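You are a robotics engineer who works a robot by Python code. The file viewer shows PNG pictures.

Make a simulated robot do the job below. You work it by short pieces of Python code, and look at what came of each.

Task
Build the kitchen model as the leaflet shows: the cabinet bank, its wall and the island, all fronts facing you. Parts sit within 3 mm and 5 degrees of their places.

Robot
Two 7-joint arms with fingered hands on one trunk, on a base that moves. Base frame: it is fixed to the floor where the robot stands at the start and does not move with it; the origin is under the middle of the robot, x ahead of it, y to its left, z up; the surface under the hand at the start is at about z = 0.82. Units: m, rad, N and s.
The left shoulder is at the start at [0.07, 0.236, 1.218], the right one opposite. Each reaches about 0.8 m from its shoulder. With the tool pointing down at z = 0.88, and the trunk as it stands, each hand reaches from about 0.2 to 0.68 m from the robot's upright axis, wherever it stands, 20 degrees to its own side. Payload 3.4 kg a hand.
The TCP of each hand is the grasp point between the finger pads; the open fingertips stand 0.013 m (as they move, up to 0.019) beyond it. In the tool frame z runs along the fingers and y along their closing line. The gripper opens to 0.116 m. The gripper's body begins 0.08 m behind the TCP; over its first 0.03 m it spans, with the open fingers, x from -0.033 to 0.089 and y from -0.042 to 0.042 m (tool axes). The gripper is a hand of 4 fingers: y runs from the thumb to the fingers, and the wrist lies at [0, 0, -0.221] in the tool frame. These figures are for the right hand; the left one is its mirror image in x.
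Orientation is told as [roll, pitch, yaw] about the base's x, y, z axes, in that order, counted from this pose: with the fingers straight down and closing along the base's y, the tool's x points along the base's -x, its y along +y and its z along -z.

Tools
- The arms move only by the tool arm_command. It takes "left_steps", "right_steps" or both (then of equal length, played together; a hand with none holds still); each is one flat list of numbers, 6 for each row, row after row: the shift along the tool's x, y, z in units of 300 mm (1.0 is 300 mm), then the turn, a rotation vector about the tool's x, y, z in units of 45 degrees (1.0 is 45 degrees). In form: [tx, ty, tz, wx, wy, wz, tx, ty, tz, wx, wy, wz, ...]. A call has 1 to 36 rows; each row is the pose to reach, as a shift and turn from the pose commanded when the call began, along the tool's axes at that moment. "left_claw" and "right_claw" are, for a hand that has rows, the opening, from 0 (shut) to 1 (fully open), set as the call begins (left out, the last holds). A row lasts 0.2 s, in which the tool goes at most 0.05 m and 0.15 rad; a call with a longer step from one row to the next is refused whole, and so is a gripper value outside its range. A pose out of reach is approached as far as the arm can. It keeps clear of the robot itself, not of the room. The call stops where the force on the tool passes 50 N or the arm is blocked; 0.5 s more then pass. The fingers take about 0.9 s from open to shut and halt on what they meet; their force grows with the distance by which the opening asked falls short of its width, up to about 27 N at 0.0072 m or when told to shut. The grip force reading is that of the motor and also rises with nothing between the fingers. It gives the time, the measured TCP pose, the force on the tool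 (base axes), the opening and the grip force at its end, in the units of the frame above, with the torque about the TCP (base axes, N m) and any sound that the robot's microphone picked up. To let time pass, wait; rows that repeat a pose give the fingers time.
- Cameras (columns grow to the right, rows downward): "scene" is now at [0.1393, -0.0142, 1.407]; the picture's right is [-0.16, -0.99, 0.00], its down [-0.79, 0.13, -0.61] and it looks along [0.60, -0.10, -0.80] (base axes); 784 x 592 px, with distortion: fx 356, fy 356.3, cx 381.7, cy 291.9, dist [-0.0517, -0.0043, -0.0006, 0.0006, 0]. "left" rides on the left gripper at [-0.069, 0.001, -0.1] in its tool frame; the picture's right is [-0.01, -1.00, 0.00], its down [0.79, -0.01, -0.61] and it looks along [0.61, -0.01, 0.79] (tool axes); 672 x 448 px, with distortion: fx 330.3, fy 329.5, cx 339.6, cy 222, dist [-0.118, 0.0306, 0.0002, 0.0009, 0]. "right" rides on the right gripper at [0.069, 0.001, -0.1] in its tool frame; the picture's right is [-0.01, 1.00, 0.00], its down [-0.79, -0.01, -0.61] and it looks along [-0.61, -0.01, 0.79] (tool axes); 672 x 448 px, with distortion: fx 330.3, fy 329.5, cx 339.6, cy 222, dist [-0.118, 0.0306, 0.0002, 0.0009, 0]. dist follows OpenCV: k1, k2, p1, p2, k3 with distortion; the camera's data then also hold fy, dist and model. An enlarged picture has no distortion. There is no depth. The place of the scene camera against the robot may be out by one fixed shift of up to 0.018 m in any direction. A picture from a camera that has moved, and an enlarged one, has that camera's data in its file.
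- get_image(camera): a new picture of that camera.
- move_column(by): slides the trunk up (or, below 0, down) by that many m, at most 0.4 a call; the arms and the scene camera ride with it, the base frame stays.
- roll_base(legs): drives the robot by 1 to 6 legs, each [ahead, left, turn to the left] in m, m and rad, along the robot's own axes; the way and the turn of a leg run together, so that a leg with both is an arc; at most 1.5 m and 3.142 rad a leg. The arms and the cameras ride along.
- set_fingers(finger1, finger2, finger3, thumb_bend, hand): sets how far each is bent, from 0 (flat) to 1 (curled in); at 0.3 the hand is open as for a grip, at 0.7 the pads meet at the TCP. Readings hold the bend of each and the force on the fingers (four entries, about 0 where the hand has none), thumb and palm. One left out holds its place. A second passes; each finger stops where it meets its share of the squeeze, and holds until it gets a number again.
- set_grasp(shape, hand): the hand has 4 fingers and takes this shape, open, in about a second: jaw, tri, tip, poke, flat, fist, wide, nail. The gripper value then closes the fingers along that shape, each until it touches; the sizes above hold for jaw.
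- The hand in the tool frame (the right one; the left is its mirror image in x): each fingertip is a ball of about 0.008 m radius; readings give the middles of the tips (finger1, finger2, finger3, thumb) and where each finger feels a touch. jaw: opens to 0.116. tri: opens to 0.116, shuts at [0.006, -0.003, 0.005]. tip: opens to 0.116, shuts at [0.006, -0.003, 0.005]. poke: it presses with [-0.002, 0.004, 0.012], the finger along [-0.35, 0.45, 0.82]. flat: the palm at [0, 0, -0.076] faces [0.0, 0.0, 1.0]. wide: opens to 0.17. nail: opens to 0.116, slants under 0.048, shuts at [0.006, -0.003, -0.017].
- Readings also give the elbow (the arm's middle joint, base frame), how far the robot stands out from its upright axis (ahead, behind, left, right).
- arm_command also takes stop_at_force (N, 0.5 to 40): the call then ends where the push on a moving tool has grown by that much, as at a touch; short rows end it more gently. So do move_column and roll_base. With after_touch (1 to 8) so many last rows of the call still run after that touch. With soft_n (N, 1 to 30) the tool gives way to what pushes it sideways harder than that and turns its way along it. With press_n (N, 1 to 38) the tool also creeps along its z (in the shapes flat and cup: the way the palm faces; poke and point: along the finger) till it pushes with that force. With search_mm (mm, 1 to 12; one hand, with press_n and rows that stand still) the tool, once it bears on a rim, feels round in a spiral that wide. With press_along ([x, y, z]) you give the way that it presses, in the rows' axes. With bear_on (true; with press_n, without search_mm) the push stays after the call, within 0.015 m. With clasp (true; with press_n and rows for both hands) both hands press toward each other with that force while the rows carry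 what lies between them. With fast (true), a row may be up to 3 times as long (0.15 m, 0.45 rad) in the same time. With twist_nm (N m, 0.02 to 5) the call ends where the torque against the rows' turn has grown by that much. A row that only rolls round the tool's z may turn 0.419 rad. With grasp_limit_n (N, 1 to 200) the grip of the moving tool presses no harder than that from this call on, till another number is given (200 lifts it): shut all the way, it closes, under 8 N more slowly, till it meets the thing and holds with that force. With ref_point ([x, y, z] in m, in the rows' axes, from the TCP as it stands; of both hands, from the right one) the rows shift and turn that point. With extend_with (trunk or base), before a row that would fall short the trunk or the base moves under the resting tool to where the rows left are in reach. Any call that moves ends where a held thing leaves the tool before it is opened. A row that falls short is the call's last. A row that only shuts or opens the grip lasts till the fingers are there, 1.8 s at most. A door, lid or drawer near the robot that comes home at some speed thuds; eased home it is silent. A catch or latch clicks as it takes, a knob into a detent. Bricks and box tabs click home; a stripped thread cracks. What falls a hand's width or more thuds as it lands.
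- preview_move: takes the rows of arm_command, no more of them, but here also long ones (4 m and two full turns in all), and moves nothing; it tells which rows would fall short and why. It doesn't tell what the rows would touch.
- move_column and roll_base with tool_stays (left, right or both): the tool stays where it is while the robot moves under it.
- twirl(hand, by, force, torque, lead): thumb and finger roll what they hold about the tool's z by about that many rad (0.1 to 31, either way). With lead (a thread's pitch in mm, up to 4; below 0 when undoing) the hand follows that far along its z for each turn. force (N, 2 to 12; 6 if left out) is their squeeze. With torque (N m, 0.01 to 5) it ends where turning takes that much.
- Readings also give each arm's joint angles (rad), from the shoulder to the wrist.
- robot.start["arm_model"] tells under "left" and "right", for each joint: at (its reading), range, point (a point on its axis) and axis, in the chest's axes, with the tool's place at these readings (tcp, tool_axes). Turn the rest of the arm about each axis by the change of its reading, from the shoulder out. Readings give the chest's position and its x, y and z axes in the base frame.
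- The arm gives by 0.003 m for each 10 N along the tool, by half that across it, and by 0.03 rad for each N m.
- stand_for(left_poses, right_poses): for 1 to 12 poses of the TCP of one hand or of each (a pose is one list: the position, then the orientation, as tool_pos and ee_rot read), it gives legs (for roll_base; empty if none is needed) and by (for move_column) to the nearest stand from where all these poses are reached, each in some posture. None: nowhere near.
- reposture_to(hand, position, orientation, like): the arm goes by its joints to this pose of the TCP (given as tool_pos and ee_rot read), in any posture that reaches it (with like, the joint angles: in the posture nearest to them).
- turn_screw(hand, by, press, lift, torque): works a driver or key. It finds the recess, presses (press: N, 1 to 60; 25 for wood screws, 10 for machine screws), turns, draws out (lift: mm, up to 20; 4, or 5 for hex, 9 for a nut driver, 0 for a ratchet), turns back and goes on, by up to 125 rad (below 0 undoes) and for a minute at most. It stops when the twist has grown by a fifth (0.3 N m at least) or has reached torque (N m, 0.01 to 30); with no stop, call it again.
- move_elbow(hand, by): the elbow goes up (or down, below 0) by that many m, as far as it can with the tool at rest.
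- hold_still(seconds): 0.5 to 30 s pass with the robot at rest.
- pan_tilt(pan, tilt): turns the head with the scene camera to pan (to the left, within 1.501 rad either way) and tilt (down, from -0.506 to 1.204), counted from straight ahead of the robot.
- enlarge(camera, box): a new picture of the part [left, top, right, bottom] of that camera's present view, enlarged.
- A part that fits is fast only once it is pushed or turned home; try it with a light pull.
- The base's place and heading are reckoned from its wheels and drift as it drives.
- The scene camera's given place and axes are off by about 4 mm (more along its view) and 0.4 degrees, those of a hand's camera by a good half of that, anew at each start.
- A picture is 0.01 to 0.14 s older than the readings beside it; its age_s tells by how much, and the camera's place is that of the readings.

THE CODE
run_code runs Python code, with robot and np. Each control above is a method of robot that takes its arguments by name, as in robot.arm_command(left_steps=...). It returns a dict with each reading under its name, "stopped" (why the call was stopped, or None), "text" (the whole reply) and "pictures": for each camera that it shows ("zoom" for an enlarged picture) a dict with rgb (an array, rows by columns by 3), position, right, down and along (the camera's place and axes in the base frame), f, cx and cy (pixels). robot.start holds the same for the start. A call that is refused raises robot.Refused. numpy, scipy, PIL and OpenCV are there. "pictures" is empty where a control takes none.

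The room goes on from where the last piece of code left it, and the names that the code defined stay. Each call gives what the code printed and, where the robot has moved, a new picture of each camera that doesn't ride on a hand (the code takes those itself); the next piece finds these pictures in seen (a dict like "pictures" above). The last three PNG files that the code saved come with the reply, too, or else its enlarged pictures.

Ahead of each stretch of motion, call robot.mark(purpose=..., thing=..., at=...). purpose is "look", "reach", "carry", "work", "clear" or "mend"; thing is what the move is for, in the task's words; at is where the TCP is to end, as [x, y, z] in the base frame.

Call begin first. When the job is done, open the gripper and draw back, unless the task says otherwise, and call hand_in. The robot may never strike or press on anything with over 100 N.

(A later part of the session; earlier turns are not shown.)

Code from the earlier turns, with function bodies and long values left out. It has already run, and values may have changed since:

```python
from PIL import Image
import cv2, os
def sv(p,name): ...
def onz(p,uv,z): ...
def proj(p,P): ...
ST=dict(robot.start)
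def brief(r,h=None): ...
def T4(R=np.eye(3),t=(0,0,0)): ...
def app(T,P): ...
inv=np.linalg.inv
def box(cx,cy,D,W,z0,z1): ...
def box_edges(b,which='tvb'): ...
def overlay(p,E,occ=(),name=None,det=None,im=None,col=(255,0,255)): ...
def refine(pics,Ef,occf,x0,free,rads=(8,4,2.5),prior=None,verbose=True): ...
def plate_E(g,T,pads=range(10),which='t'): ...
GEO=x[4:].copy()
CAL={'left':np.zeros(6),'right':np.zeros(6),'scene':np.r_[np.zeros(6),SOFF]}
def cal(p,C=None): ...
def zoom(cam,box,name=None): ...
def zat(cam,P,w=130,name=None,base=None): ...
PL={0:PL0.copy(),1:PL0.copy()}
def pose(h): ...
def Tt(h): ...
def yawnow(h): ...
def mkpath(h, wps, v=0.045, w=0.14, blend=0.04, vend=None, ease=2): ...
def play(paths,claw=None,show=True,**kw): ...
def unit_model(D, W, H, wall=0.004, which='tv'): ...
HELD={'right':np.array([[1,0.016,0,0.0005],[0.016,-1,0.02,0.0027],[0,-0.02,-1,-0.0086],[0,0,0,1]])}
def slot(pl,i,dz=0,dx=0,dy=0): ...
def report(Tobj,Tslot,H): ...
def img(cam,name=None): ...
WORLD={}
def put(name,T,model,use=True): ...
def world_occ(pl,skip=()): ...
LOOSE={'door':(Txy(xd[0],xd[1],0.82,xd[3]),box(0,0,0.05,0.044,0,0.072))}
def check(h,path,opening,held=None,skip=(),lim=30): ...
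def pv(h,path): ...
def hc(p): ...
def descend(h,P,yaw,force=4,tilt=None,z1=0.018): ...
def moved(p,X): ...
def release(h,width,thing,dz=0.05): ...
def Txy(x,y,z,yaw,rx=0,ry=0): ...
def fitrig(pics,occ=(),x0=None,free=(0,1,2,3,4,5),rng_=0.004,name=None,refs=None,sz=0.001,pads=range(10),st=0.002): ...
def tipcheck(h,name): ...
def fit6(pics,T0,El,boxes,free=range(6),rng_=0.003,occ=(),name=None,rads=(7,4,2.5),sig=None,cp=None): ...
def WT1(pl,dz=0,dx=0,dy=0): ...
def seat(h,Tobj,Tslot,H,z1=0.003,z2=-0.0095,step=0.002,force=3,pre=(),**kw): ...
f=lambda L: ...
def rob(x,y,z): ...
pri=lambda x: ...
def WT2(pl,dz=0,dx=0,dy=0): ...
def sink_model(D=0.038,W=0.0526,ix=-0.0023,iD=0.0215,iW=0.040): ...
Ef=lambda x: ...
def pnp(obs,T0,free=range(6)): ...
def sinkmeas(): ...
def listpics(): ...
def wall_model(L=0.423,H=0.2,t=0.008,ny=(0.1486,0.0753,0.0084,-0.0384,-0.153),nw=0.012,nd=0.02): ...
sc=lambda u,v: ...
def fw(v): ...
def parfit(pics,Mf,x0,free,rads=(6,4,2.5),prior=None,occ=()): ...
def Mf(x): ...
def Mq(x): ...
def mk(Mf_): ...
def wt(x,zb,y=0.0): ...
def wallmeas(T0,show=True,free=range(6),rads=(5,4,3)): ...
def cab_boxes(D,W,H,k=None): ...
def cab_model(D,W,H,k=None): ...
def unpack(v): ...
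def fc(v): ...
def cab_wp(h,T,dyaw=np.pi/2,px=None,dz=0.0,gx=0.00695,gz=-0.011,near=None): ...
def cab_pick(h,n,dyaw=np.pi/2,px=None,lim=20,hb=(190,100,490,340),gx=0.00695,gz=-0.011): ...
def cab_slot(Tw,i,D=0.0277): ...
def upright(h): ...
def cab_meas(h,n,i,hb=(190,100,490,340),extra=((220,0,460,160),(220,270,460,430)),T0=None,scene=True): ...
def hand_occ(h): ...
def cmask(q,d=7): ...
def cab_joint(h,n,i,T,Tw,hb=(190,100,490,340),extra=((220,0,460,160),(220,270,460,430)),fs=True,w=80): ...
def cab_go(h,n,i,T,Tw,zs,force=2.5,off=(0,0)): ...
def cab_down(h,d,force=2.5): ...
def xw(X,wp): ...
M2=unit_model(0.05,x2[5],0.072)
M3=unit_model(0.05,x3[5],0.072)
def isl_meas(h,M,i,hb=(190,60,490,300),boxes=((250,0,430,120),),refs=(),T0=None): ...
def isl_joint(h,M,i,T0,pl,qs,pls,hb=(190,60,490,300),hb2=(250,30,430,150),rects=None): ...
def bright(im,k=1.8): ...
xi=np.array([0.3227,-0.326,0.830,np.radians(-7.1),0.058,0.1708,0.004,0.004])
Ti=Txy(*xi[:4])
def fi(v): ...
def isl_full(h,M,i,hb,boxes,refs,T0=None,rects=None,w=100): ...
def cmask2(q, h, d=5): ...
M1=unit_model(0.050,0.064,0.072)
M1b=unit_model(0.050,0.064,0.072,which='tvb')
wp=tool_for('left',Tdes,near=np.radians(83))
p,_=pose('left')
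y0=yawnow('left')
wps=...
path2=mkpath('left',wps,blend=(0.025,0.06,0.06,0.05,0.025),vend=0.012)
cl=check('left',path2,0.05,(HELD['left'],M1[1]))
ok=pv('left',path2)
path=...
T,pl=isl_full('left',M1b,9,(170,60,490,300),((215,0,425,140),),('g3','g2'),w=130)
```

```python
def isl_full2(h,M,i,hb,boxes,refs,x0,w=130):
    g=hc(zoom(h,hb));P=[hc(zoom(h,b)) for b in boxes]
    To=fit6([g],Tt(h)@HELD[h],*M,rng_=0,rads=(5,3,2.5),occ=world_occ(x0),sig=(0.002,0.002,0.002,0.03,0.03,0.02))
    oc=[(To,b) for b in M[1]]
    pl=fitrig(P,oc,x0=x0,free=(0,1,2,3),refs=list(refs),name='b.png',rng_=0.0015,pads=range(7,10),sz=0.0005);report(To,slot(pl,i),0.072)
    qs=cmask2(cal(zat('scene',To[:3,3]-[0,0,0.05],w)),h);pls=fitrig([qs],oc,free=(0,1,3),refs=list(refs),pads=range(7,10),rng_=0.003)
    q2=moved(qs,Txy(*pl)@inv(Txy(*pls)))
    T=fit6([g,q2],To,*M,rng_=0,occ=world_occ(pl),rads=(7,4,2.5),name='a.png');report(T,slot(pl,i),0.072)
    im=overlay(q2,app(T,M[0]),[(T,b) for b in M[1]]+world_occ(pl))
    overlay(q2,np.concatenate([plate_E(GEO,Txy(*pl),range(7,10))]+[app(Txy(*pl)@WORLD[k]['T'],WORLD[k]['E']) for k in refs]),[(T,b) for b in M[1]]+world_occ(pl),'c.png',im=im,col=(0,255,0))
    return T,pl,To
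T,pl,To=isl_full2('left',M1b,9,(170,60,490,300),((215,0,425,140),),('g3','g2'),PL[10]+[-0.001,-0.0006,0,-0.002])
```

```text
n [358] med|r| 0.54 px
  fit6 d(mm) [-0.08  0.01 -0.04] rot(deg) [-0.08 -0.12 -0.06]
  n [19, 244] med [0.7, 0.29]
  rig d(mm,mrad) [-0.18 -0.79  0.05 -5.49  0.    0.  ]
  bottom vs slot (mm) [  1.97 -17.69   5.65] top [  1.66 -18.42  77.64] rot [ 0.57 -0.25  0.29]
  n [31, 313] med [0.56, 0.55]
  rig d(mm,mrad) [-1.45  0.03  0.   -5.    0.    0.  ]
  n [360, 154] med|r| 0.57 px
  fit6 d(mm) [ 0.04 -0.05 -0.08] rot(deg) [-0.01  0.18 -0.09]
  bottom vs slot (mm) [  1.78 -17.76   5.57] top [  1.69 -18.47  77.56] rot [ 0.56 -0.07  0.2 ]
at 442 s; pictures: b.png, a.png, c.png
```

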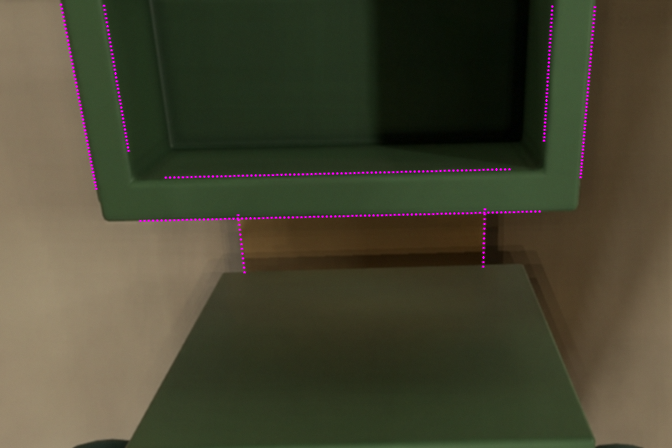

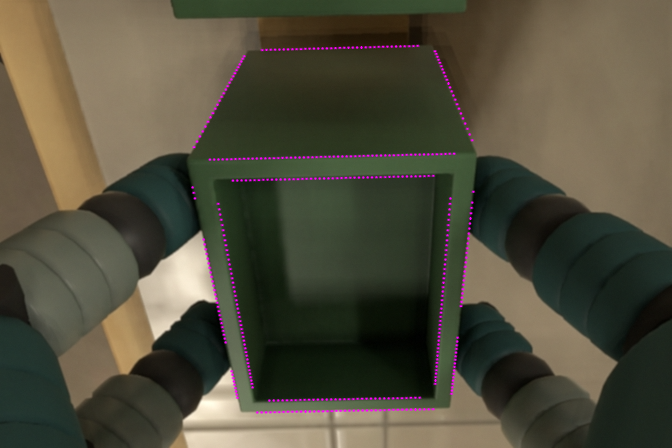

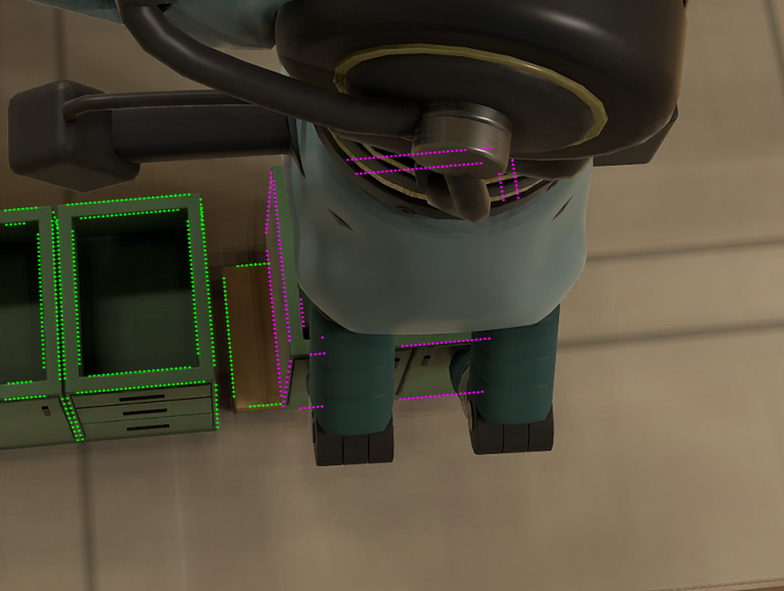

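```python
HELD['left']=inv(Tt('left'))@T
r=seat('left',T,slot(pl,9,dy=-0.0002),0.072,z1=0.003,z2=-0.0095,pre=[(0,-0.008,0.005),(0,-0.0015,0.004)])
img('left','b.png');zat('scene',T[:3,3]-[0,0,0.05],130,name='a.png')
report(Tt('left')@HELD['left'],slot(pl,9),0.072)
```

```text
left pos [0.3818 0.0001 0.9031] rot [ 0.1  0.  80.6] F [0.4, 0.8, -0.5] open 0.0444 gf 8.3 elb [0.4764, 0.2793, 1.2037] q [1.223, 0.106, -1.894, 1.871, -2.019, 1.351, 1.824]
t 444.6 stopped None base [0.1286, 0.0826, -0.115] chest [0.1281, 0.0805, 1.3062] {'left_touch': [[-0.0188, 0.0266, 0.0039], [0.018, 0.026, 0.0046], [0.019, -0.0247, 0.0056], [-0.0177, -0.022, 0.0036]], "left joints allow a turn about the tool's z of": [4.887, -1.745]}
sank 13.9 of 15.1 mm
  bottom vs slot (mm) [-2.06  0.15 -8.33] top [-1.99 -0.05 63.67] rot [0.16 0.06 0.25]
at 445 s; pictures: scene, b.png, a.png
```

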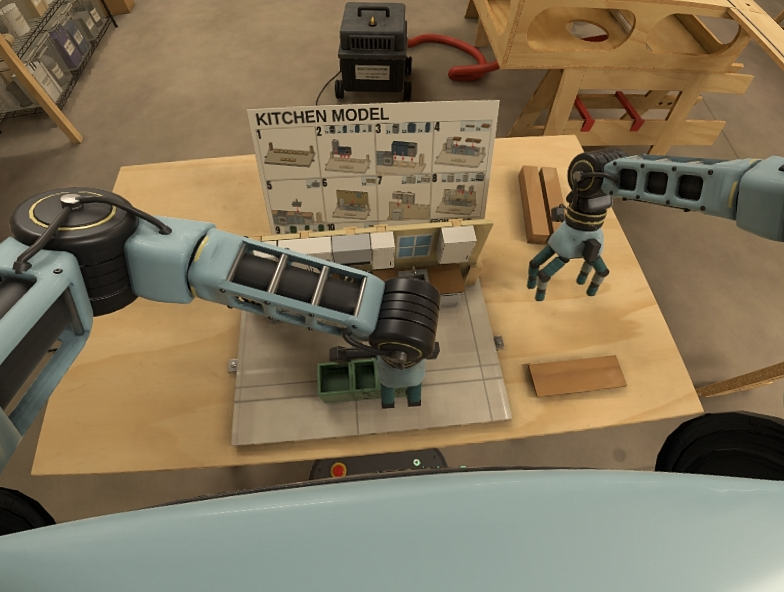

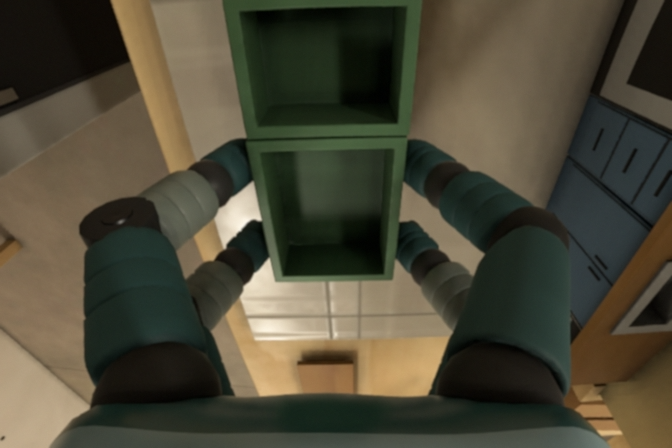

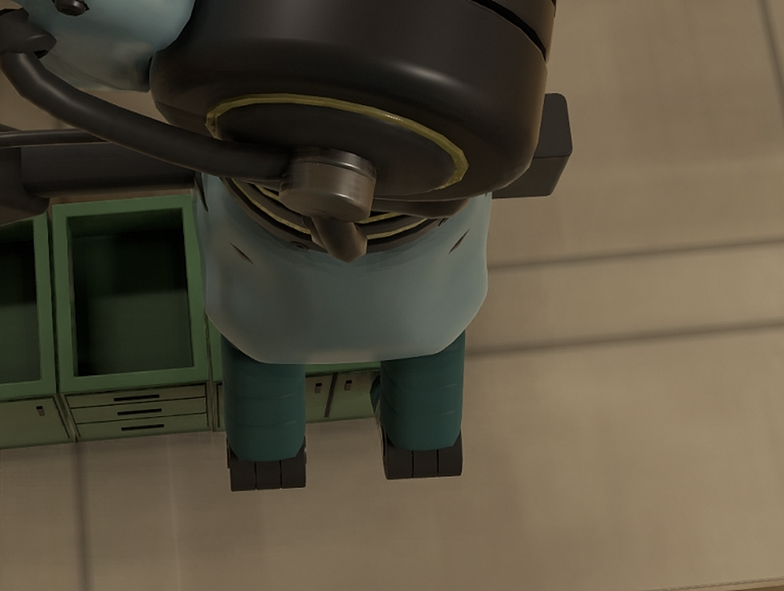

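```python
g=hc(zoom('left',(170,0,490,300)))
T1=fit6([g],Tt('left')@HELD['left'],*M1,rng_=0,rads=(5,3,2.5),occ=world_occ(pl),sig=(0.002,0.002,0.002,0.03,0.03,0.02))
pl2=fitrig([g],[(T1,b) for b in M1[1]],x0=pl[:4],free=(0,1,2,3),refs=['g2'],rng_=0.003,pads=range(7,10),sz=0.0005)
report(T1,slot(pl2,9),0.072)
im=overlay(g,app(T1,M1[0]),[(T1,b) for b in M1[1]]+world_occ(pl2))
overlay(g,app(Txy(*pl2)@WORLD['g2']['T'],WORLD['g2']['E']),[(T1,b) for b in M1[1]]+world_occ(pl2),'a.png',im=im,col=(0,255,0))
zoom('left',(225,90,435,190),'b.png')
```

```text
n [225] med|r| 0.39 px
  fit6 d(mm) [-0.05  0.35  0.35] rot(deg) [ 0.36  0.09 -0.06]
  n [0, 242] med [None, 0.34]
  rig d(mm,mrad) [-1.78 -0.11 -0.09  0.38  0.    0.  ]
  bottom vs slot (mm) [-0.49  1.37 -7.88] top [-0.31  0.71 64.12] rot [0.52 0.14 0.17]
at 445 s; pictures: a.png, b.png
```

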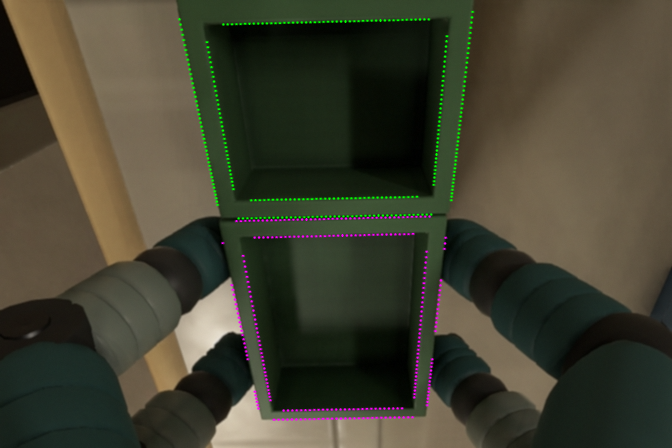

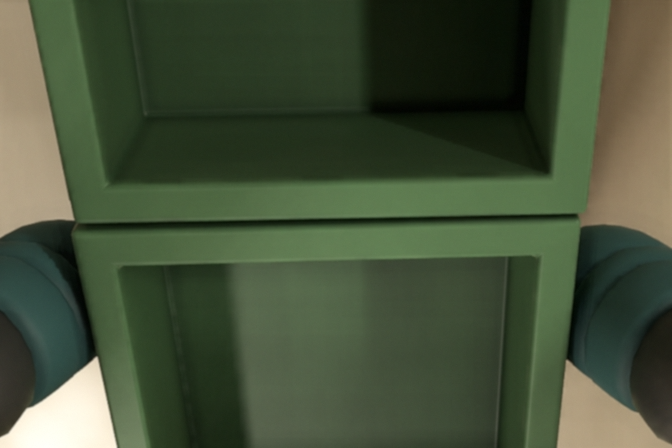

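```python
r=release('left',0.075,'island double-door unit');brief(r,'left')
put('g1',slot(np.zeros(4),9)@T4(t=(0,0,0.0637)),M1)
zoom('left',(170,0,490,300),'b.png')
print(xi if 'xi' in globals() else None);print(Ti);print(LOOSE['itop'])
for k in('wt1','wt2'):print(k,WORLD[k]['T'][:3,3],WORLD[k]['B'])
p,_=pose('left');pr,_=pose('right')
pl_=mkpath('left',[(p+[0,0,0.05],yawnow('left')),((0.46,0.20,0.965),np.radians(60)),((0.47,0.40,0.96),np.radians(45))],blend=(0.02,0.06))
check('left',pl_,0.075);pv('left',pl_)
pr_=mkpath('right',[((0.40,-0.34,0.895),np.radians(128),np.zeros(3)),((0.321,-0.325,0.875),np.radians(82.9))],blend=0.05,vend=0.015)
check('right',pr_,0.083);pv('right',pr_)
```

```text
left pos [0.382  0.0002 0.9026] rot [ 0.1  0.  80.6] F [-0.1, 0.1, 0.1] open 0.0742 gf 0.0 elb [0.4764, 0.2793, 1.2037] q [1.222, 0.106, -1.894, 1.871, -2.021, 1.349, 1.822]
t 445.7 stopped None base [0.1286, 0.0826, -0.115] chest [0.128, 0.0805, 1.3062] {'left_mean force': [0.48, -0.01, 0.48], 'right_mean force': [0.14, -0.1, -0.06], "left joints allow a turn about the tool's z of": [4.887, -1.745]}
[ 0.3227 -0.326   0.83   -0.1239  0.058   0.1708  0.004   0.004 ]
[[ 0.9923  0.1236  0.      0.3227]
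 [-0.1236  0.9923 -0.     -0.326 ]
 [-0.      0.      1.      0.83  ]
 [ 0.      0.      0.      1.    ]]
(array([[ 0.9923,  0.1236,  0.    ,  0.3227],
       [-0.1236,  0.9923, -0.    , -0.326 ],
       [-0.    ,  0.    ,  1.    ,  0.82  ],
       [ 0.    ,  0.    ,  0.    ,  1.    ]]), (array([-0.029 , -0.0855,  0.    ]), array([0.029 , 0.0855, 0.01  ])))
wt1 [-0.0023  0.0773  0.0677] [(array([-0.027 , -0.0395, -0.004 ]), array([0.027 , 0.0395, 0.    ]))]
wt2 [-0.0021 -0.1001  0.0677] [(array([-0.027 , -0.0783, -0.004 ]), array([0.027 , 0.0783, 0.    ]))]
  clearances {'hand-g2': (16.1, 0), 'hand-g1': (10.6, 0), 'hand-fridge': (24.7, 6)}
  12 rows: every row is in reach
  clearances {'hand-table': (29.3, 0)}
  13 rows: every row is in reach
at 446 s; pictures: scene, b.png
```

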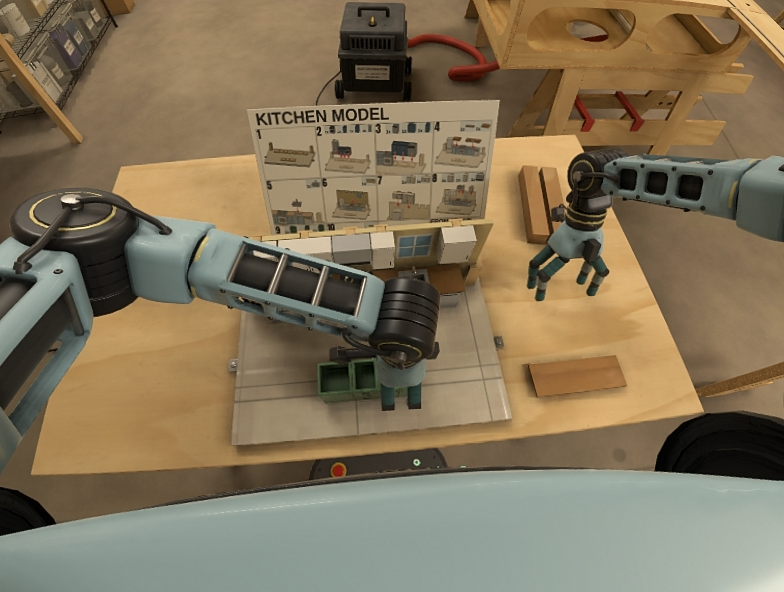

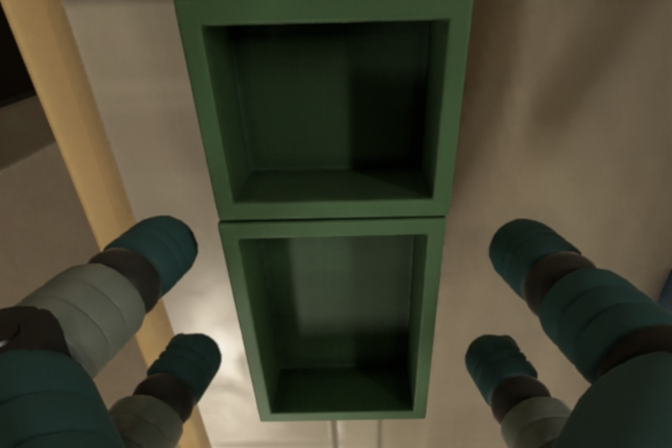

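```python
b=img('right','a.png')
Z=zat('right',np.array([0.321,-0.325,0.826]),260,name='b.png',base=b)
sv(bright(Z) if False else Z,'b.png')
im=np.clip((Z['rgb'].astype(float)/255)**0.55*255,0,255).astype(np.uint8);Image.fromarray(im).resize((1344,896),Image.BICUBIC).save('b.png')
```

```text
at 446 s; pictures: a.png, b.png
```

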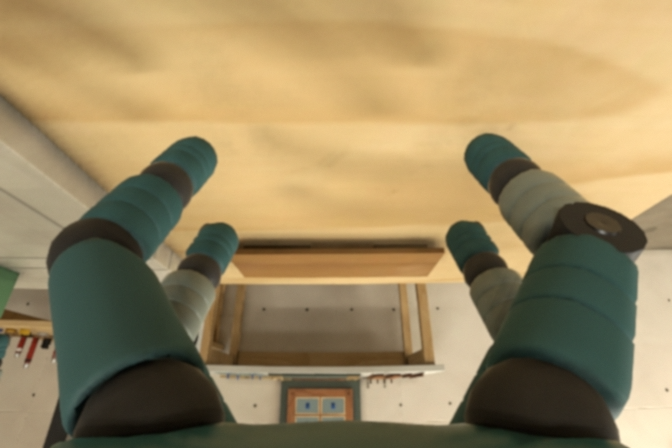

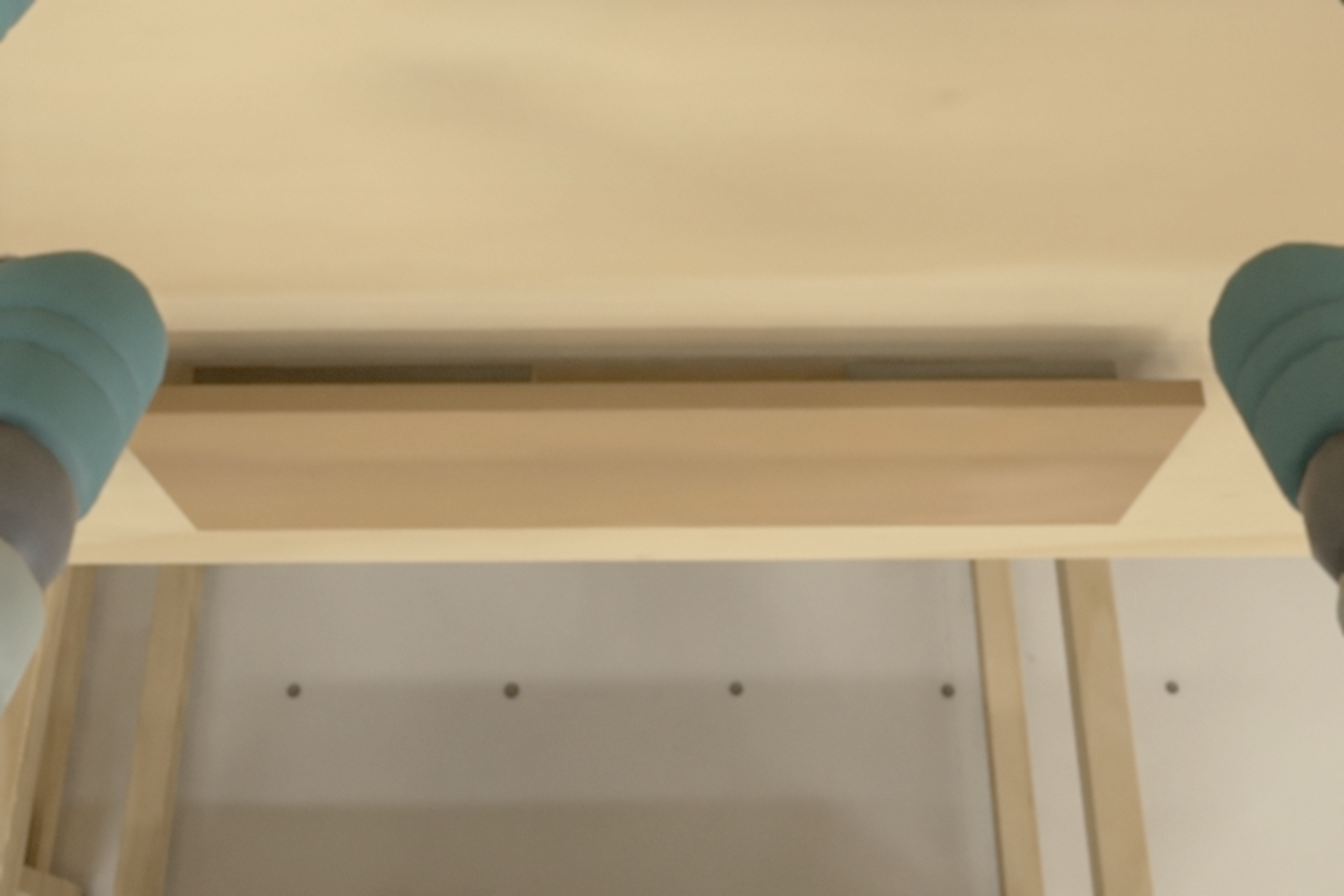

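```python
robot.mark(purpose="reach",thing="island top",at=[0.321,-0.325,0.8335])
r=play({'left':pl_,'right':pr_},{'right':0.074})
b=img('right','b.png')
Mt=unit_model(0.058,0.1708,0.0042,None,'t') if False else None
Gt=zoom('right',(130,0,550,280),'a.png')
```

```text
left pos [0.4732 0.3984 0.9575] rot [ 0.   0.  44.6] F [-0.3, 0.4, 0.5] open 0.0743 gf 0.1 elb [0.2563, 0.5809, 1.296] q [1.497, 1.651, -1.977, 2.276, -1.892, 1.208, 0.01]
right pos [ 0.321  -0.3248  0.8764] rot [-0.1 -0.1 83.2] F [1.5, 0.2, 0.1] open 0.0724 gf 0.1 elb [0.1127, -0.4295, 1.2933] q [1.361, 1.724, -2.208, 2.225, -2.145, 0.908, 0.691]
t 449.5 stopped None base [0.1286, 0.0826, -0.115] chest [0.1272, 0.0827, 1.3077] {"left joints allow a turn about the tool's z of": [2.967, -2.967], "right joints allow a turn about the tool's z of": [2.269, -3.665]}
at 449 s; pictures: scene, b.png, a.png
```

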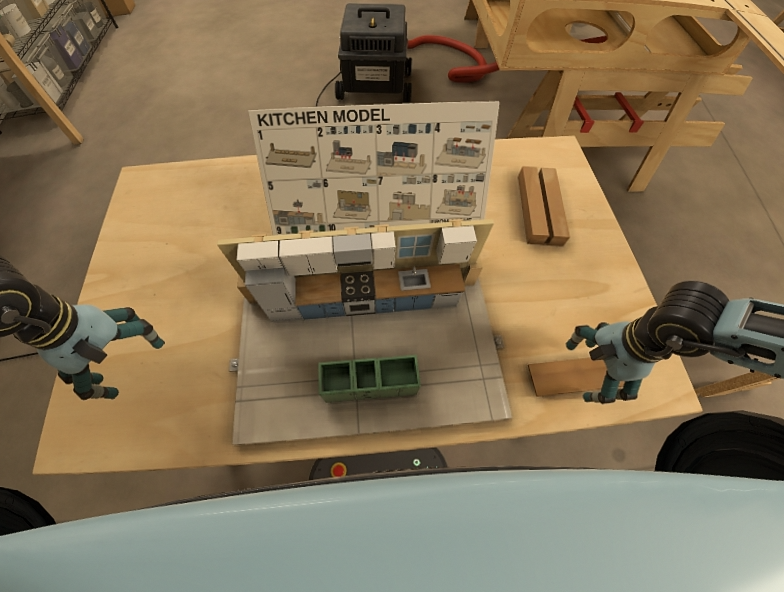

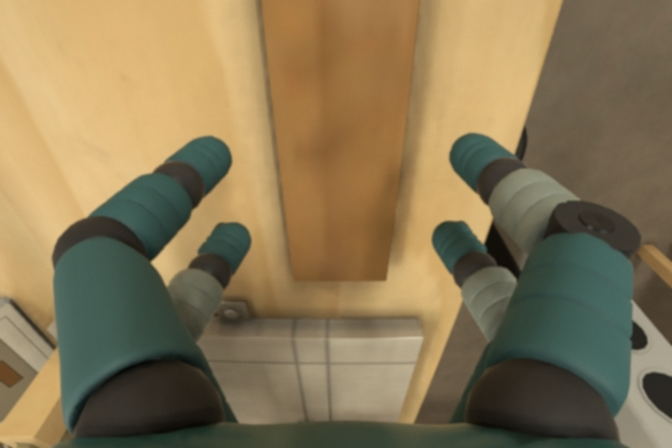

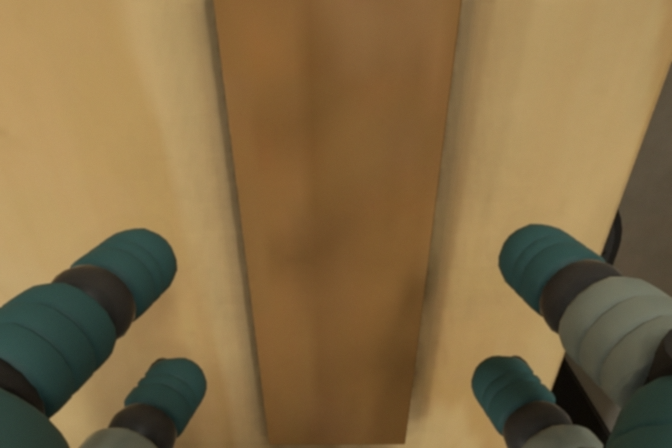

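```python
bt=box(0,0,0.058,0.1708,-0.0042,0)
Mt=(np.array(box_edges(bt,'t')),[bt]);Mtb=(np.array(box_edges(bt,'tvb')),[bt])
Gt1=hc(zoom('right',(110,0,560,300)))
Ta=fit6([Gt1],Txy(0.321,-0.325,0.831,np.radians(-7.1)),*Mt,free=(0,1,2,5),rng_=0.004,name='a.png');print(Ta[:3,3],np.degrees(np.arctan2(Ta[1,0],Ta[0,0])))
qs=cal(zat('scene',app(Txy(*PL[10]),np.array([-0.159,0.0,0.03])),150));QI=qs
pls=fitrig([qs],[],free=(0,1,3),refs=['g1','g2','g3'],pads=range(7,10),rng_=0.003,name='b.png')
for k,M,i in(('g3',M3,7),('g2',M2,8),('g1',M1,9)):
    oc=[(Txy(*pls)@WORLD[j]['T'],WORLD[j]['B'][0]) for j in('g1','g2','g3') if j!=k]
    Tk=fit6([qs],Txy(*pls)@WORLD[k]['T'],*M,free=(0,1,5),rng_=0,rads=(4,3,2.5),occ=oc);print(k);report(Tk,slot(pls,i),0.072)
print(ST['right_fingertips'])
```

```text
n [187] med|r| 0.27 px
  fit6 d(mm) [0.37 0.08 3.04] rot(deg) [ 0.    0.   -0.09]
[ 0.3214 -0.325   0.834 ] -7.193652375656056
  n [0, 662] med [None, 0.59]
  rig d(mm,mrad) [-1.47 -0.59  0.   -9.01  0.    0.  ]
  n [225] med|r| 0.44 px
  fit6 d(mm) [-0.05 -0.31  0.  ] rot(deg) [0.   0.   0.56]
g3
  bottom vs slot (mm) [-0.1  -0.33 -8.3 ] top [-0.1  -0.33 63.7 ] rot [0.   0.   0.54]
  n [187] med|r| 0.34 px
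  fit6 d(mm) [0.15 0.01 0.  ] rot(deg) [0.   0.   0.16]
g2
  bottom vs slot (mm) [ 0.15 -0.19 -8.2 ] top [ 0.15 -0.19 63.8 ] rot [0.   0.   0.16]
  n [250] med|r| 0.37 px
  fit6 d(mm) [-0.13  0.21  0.  ] rot(deg) [0.   0.   0.39]
g1
  bottom vs slot (mm) [-0.13  0.21 -8.3 ] top [-0.13  0.21 63.7 ] rot [0.   0.   0.39]
[[0.0189, 0.0443, 0.005], [-0.0187, 0.0447, 0.0038], [-0.0198, -0.0449, 0.0053], [0.019, -0.045, 0.0038]]
at 449 s; pictures: a.png, b.png
```

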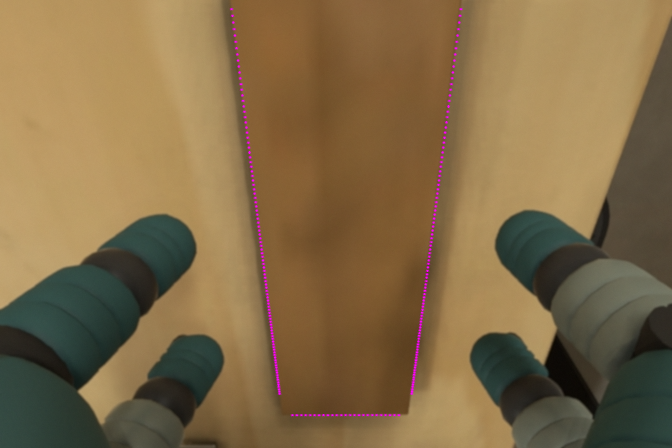

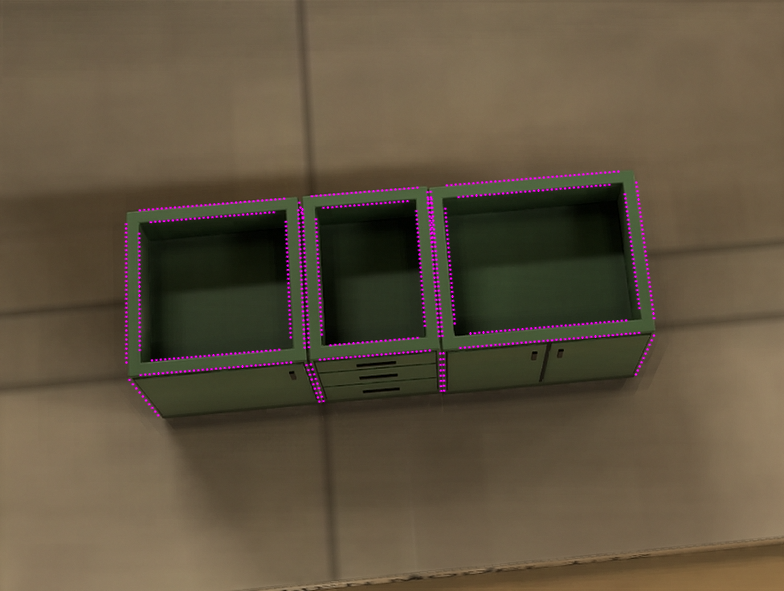

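```python
yi=np.arctan2(Ta[1,0],Ta[0,0])
r=descend('right',[Ta[0,3]+0.0003,Ta[1,3]+0.002,0.8335],yi+np.pi/2,force=3,z1=0.012)
print(r['right_finger forces'],r['right_fingertips'])
img('right','b.png')
Gt2=hc(zoom('right',(60,0,620,373)))
def fit_top(pics,x0,free,name=None):
    Ef=lambda x:app(Txy(*x[:4]),np.array(box_edges(box(0,0,x[4],x[5],-0.004,0),'t')))
    oc=lambda x:[]
    x=refine(pics,Ef,oc,np.array(x0,float),free,(7,4,2.5),None);print('xy %.4f %.4f z %.4f yaw %.2f D %.4f W %.4f'%(x[0],x[1],x[2],np.degrees(x[3]),x[4],x[5]))
    if name: overlay(pics[0],Ef(x),[],name)
    return x
Tb=fit6([Gt2],Ta,*Mt,free=(0,1,2,5),rng_=0.003,name='a.png');print(Tb[:3,3],app(inv(Tt('right')),Tb[:3,3]))
```

```text
right pos [ 0.3205 -0.3216  0.8323] rot [ 0.1 -0.1 82.8] F [-0.3, -0.4, 1.4] open 0.0723 gf 0.0 elb [0.1552, -0.4354, 1.2823] q [1.292, 1.566, -2.271, 2.103, -2.217, 0.775, 0.827]
t 452.1 stopped stopped in row 3 (right hand): the force on the tool changed by as much as was asked; the commanded pose now lies on the row's line, as far along as the tool got base [0.1286, 0.0826, -0.115] chest [0.1274, 0.0828, 1.3077] {'right_touch': [[0.0196, 0.0497, 0.0126], None, None, None], "right joints allow a turn about the tool's z of": [2.094, -3.84], 'stopped in row 3 (right hand)': "the force on the tool changed by as much as was asked; the commanded pose now lies on the row's line, as far along as the tool got"}
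[1.3, 0.0, 0.1, 0.0, 0.0, 0.0] [[0.0189, 0.0443, 0.005], [-0.0187, 0.0447, 0.0038], [-0.0198, -0.0449, 0.0053], [0.019, -0.045, 0.0038]]
  n [190] med|r| 0.18 px
  fit6 d(mm) [ 0.27 -2.94  0.31] rot(deg) [ 0.   0.  -0.1]
[ 0.3213 -0.3279  0.8343] [ 0.0062 -0.0016 -0.0021]
at 452 s; pictures: scene, b.png, a.png
```

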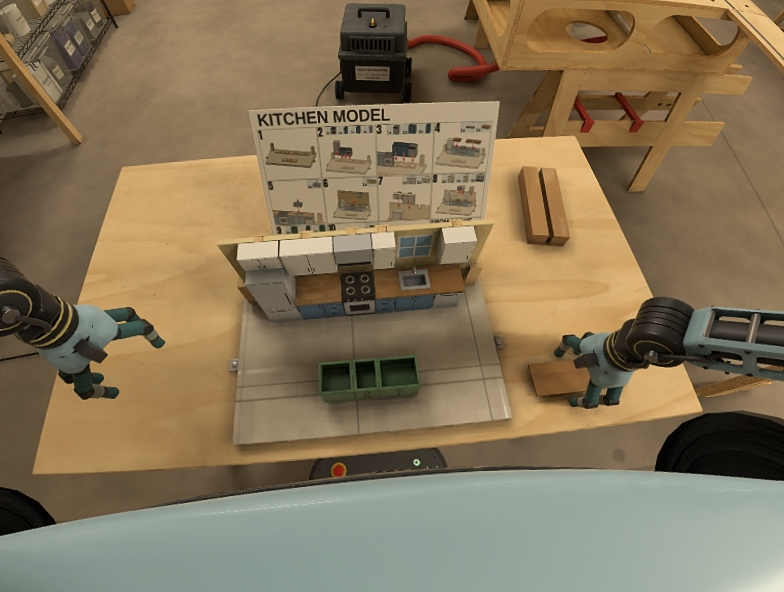

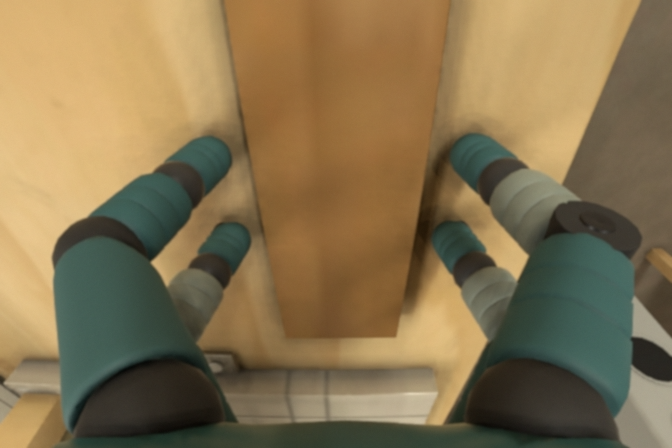

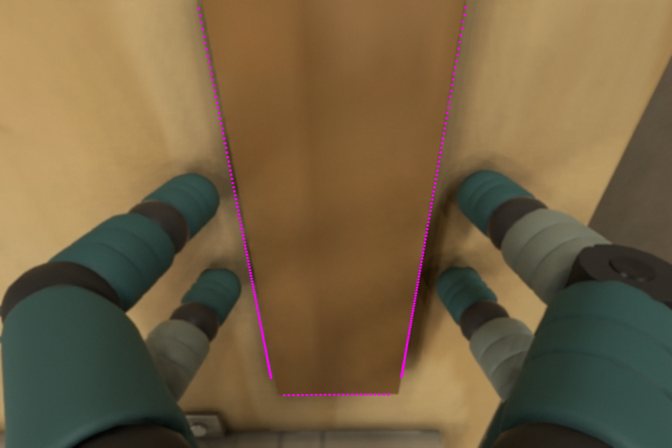

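```python
Zc=hc(Z);print(Zc['position'],Zc['along'],CAL['right'],CAL['left'])
def Eslab(x):
    # x: x,y,z,yaw,D,W,t,h,pw
    D,W,t,h,pw=x[4:9]
    E=box_edges(box(0,0,D,W,-t,0),'tb')
    E+= [((pw/2,0.022,-t-h),(pw/2,0.072,-t-h)),((pw/2,-0.072,-t-h),(pw/2,-0.034,-t-h))]
    return app(Txy(*x[:4]),np.array(E))
ocs=lambda x:[(Txy(*x[:4]),box(0,0,x[4],x[5],-x[6],0))]
x0=np.array([0.320,-0.324,0.831,np.radians(-7.1),0.058,0.1708,0.0044,0.007,0.041])
x=refine([Zc],Eslab,ocs,x0,(0,1,2,3,6,7),(7,4,2.5),None);print((x*1000).round(2));overlay(Zc,Eslab(x),ocs(x),'a.png')
x_=refine([Zc],Eslab,ocs,x,(0,1,2,3,4,6,7),(4,2.5),None);print((x_*1000).round(2))
S1=zat('scene',np.array([0.321,-0.315,0.83]),120,name='b.png')
```

```text
[ 0.5835 -0.359   0.9282] [-0.879   0.108  -0.4645] [-0.0017 -0.0011  0.0028 -0.0011  0.0037 -0.0003] [ 0.0014 -0.0011 -0.0035 -0.0006  0.002   0.0005]
  n [325] med|r| 0.15 px
[ 320.62 -322.84  831.98 -127.12   58.    170.8     4.49    7.16   41.  ]
  n [325] med|r| 0.14 px
[ 320.82 -322.86  832.03 -127.32   57.77  170.8     4.51    7.1    41.  ]
at 452 s; pictures: a.png, b.png
```

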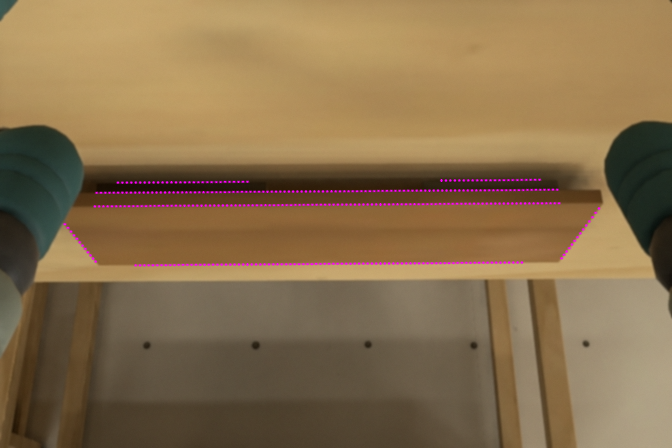

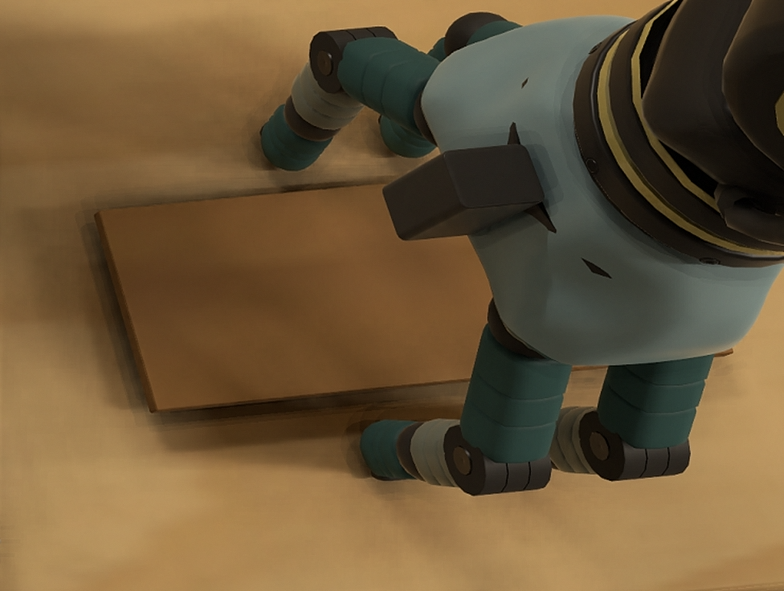

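```python
A=hc(zoom('right',(160,110,280,190),'a.png'));Bq=hc(zoom('right',(405,105,525,185),'b.png'))
tips=np.array(ST['right_fingertips']);Tr=Tt('right')
def circ(p,c,r,n=90):
    v=c-p['position'];d=np.linalg.norm(v);v/=d;a=np.cross(v,[0,0,1.]);a/=np.linalg.norm(a);b=np.cross(v,a)
    c2=c-v*r*r/d;r2=r*np.sqrt(1-r*r/d/d);t=np.linspace(0,2*np.pi,n,endpoint=False)
    return proj(p,c2+r2*(np.outer(np.cos(t),a)+np.outer(np.sin(t),b)))
ims=[]
for p in(A,Bq):
    im=p['rgb'].copy()
    for t in tips:
        for u in circ(p,app(Tr,t),0.008): cv2.circle(im,(int(u[0]*16),int(u[1]*16)),14,(255,0,255),-1,cv2.LINE_AA,4)
    ims.append(im)
Image.fromarray(np.concatenate(ims,1)).save('c.png')
xs=fit_top([cmask2(cal(S1),'right')],[0.3227,-0.326,0.8315,np.radians(-7.1),0.058,0.1708],(0,1,3,4),'a.png')
```

```text
n [137] med|r| 0.16 px
xy 0.3221 -0.3246 z 0.8315 yaw -7.03 D 0.0600 W 0.1708
at 452 s; pictures: b.png, c.png, a.png
```

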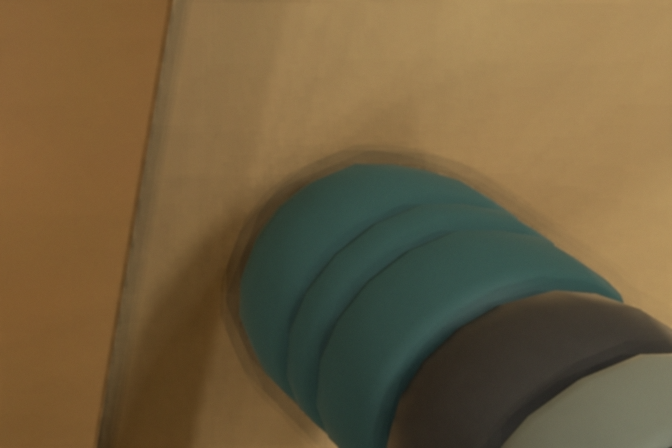

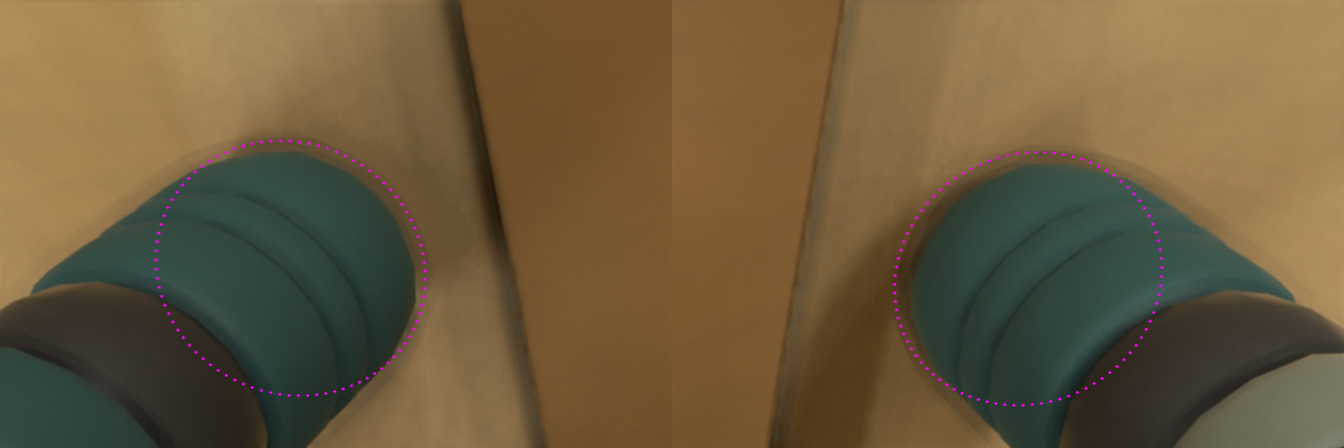

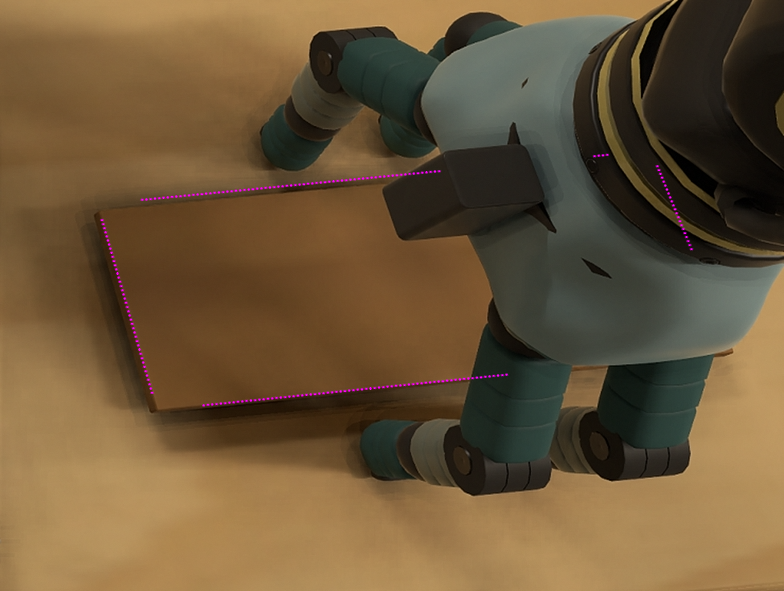

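```python
q=cal(S1)
Za=cal(zoom('scene',(520,352,560,402)));Image.fromarray(np.clip((Za['rgb']/255.)**0.7*300,0,255).astype(np.uint8)).save('a.png')
Zb=cal(zoom('scene',(595,365,635,395)));Image.fromarray(np.clip((Zb['rgb']/255.)**0.7*300,0,255).astype(np.uint8)).save('b.png')
for z in(0.8315,0.8345):
    P=[onz(q,uv,z) for uv in[(100,210),(157,408),(733,349)]];P=np.array(P).reshape(3,3)
    print(z,P.round(4),np.linalg.norm(P[0]-P[1]),np.linalg.norm(P[1]-P[2]))
print(q['position'])
```

```text
0.8315 [[ 0.3604 -0.2437  0.8315]
 [ 0.3032 -0.2365  0.8315]
 [ 0.2825 -0.406   0.8315]] 0.057632585205138996 0.17075280724076558
0.8345 [[ 0.3598 -0.2422  0.8345]
 [ 0.3029 -0.2351  0.8345]
 [ 0.2823 -0.4038  0.8345]] 0.0573606341281536 0.16994707538504325
[0.2499 0.0584 1.4673]
at 452 s; pictures: a.png, b.png
```

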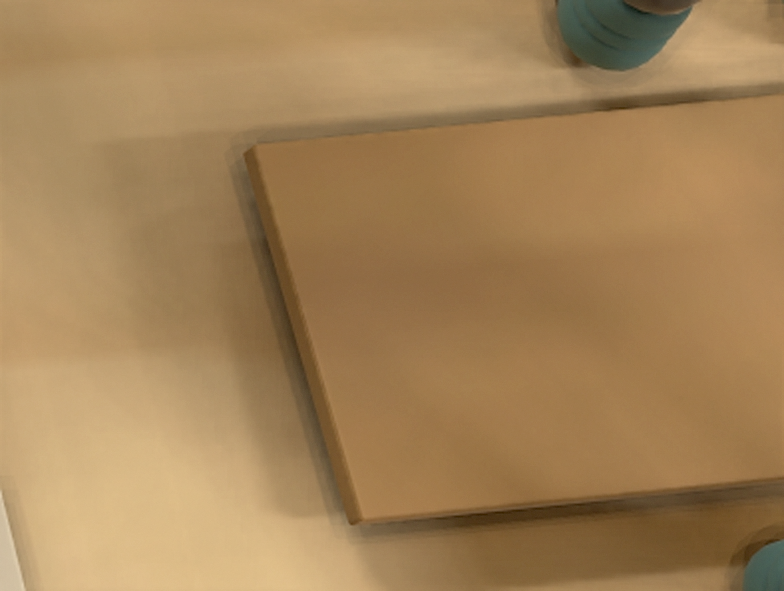

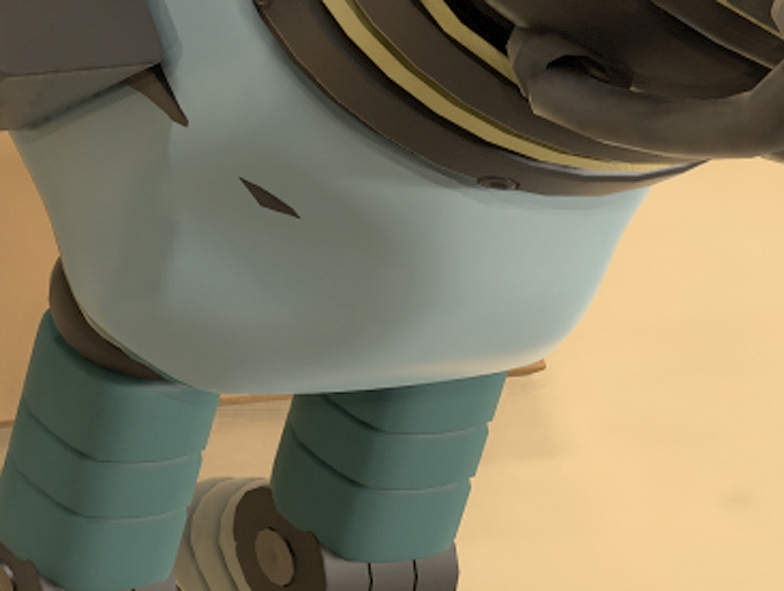

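```python
def edge_pts(p,rows_,lo,hi,sign):
    im=p['rgb'].astype(float);c=(im[...,0]-im[...,2])/(im.sum(2)+1);c=cv2.GaussianBlur(c,(0,0),1.5);o=[]
    for v in rows_:
        g=np.gradient(c[v])*sign;u=lo+np.argmax(g[lo:hi]);o.append((u,v))
    return np.array(o,float)
ea=edge_pts(A,range(20,440,40),440,570,1);eb=edge_pts(Bq,range(20,440,40),80,190,-1);print(ea[:,0],eb[:,0])
for z in(0.8315,0.8345):
    a=app(inv(Tr),onz(A,ea,z));b=app(inv(Tr),onz(Bq,eb,z));print(z,(a[:,1]*1000).round(2),(b[:,1]*1000).round(2),(b[:,1].mean()-a[:,1].mean())*1000)
Gp=zoom('right',(170,300,470,440),'a.png')
print(GEO)
```

```text
[463. 468. 476. 483. 490. 487. 509. 517. 525. 532. 540.] [169. 162. 155. 148. 141. 134. 128. 121. 114. 107. 100.]
0.8315 [-30.18 -30.33 -30.31 -30.35 -30.39 -31.04 -30.16 -30.14 -30.11 -30.15 -30.12] [28.29 28.28 28.27 28.27 28.26 28.25 28.31 28.3  28.29 28.29 28.28] 58.57774505241198
0.8345 [-29.27 -29.42 -29.4  -29.44 -29.48 -30.11 -29.26 -29.23 -29.21 -29.25 -29.22] [27.41 27.4  27.39 27.39 27.38 27.37 27.42 27.42 27.41 27.4  27.4 ] 56.788528253061536
[ 0.1486  0.0953  0.0551  0.0084 -0.0384 -0.0917 -0.153   0.053   0.0058 -0.0469  0.0511  0.035   0.025   0.0482  0.0251  0.0613  0.041   0.0441
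  0.03    0.0551  0.041  -0.1592  0.008   0.205   0.03    0.026   0.024   0.06  ]
at 452 s; pictures: a.png
```

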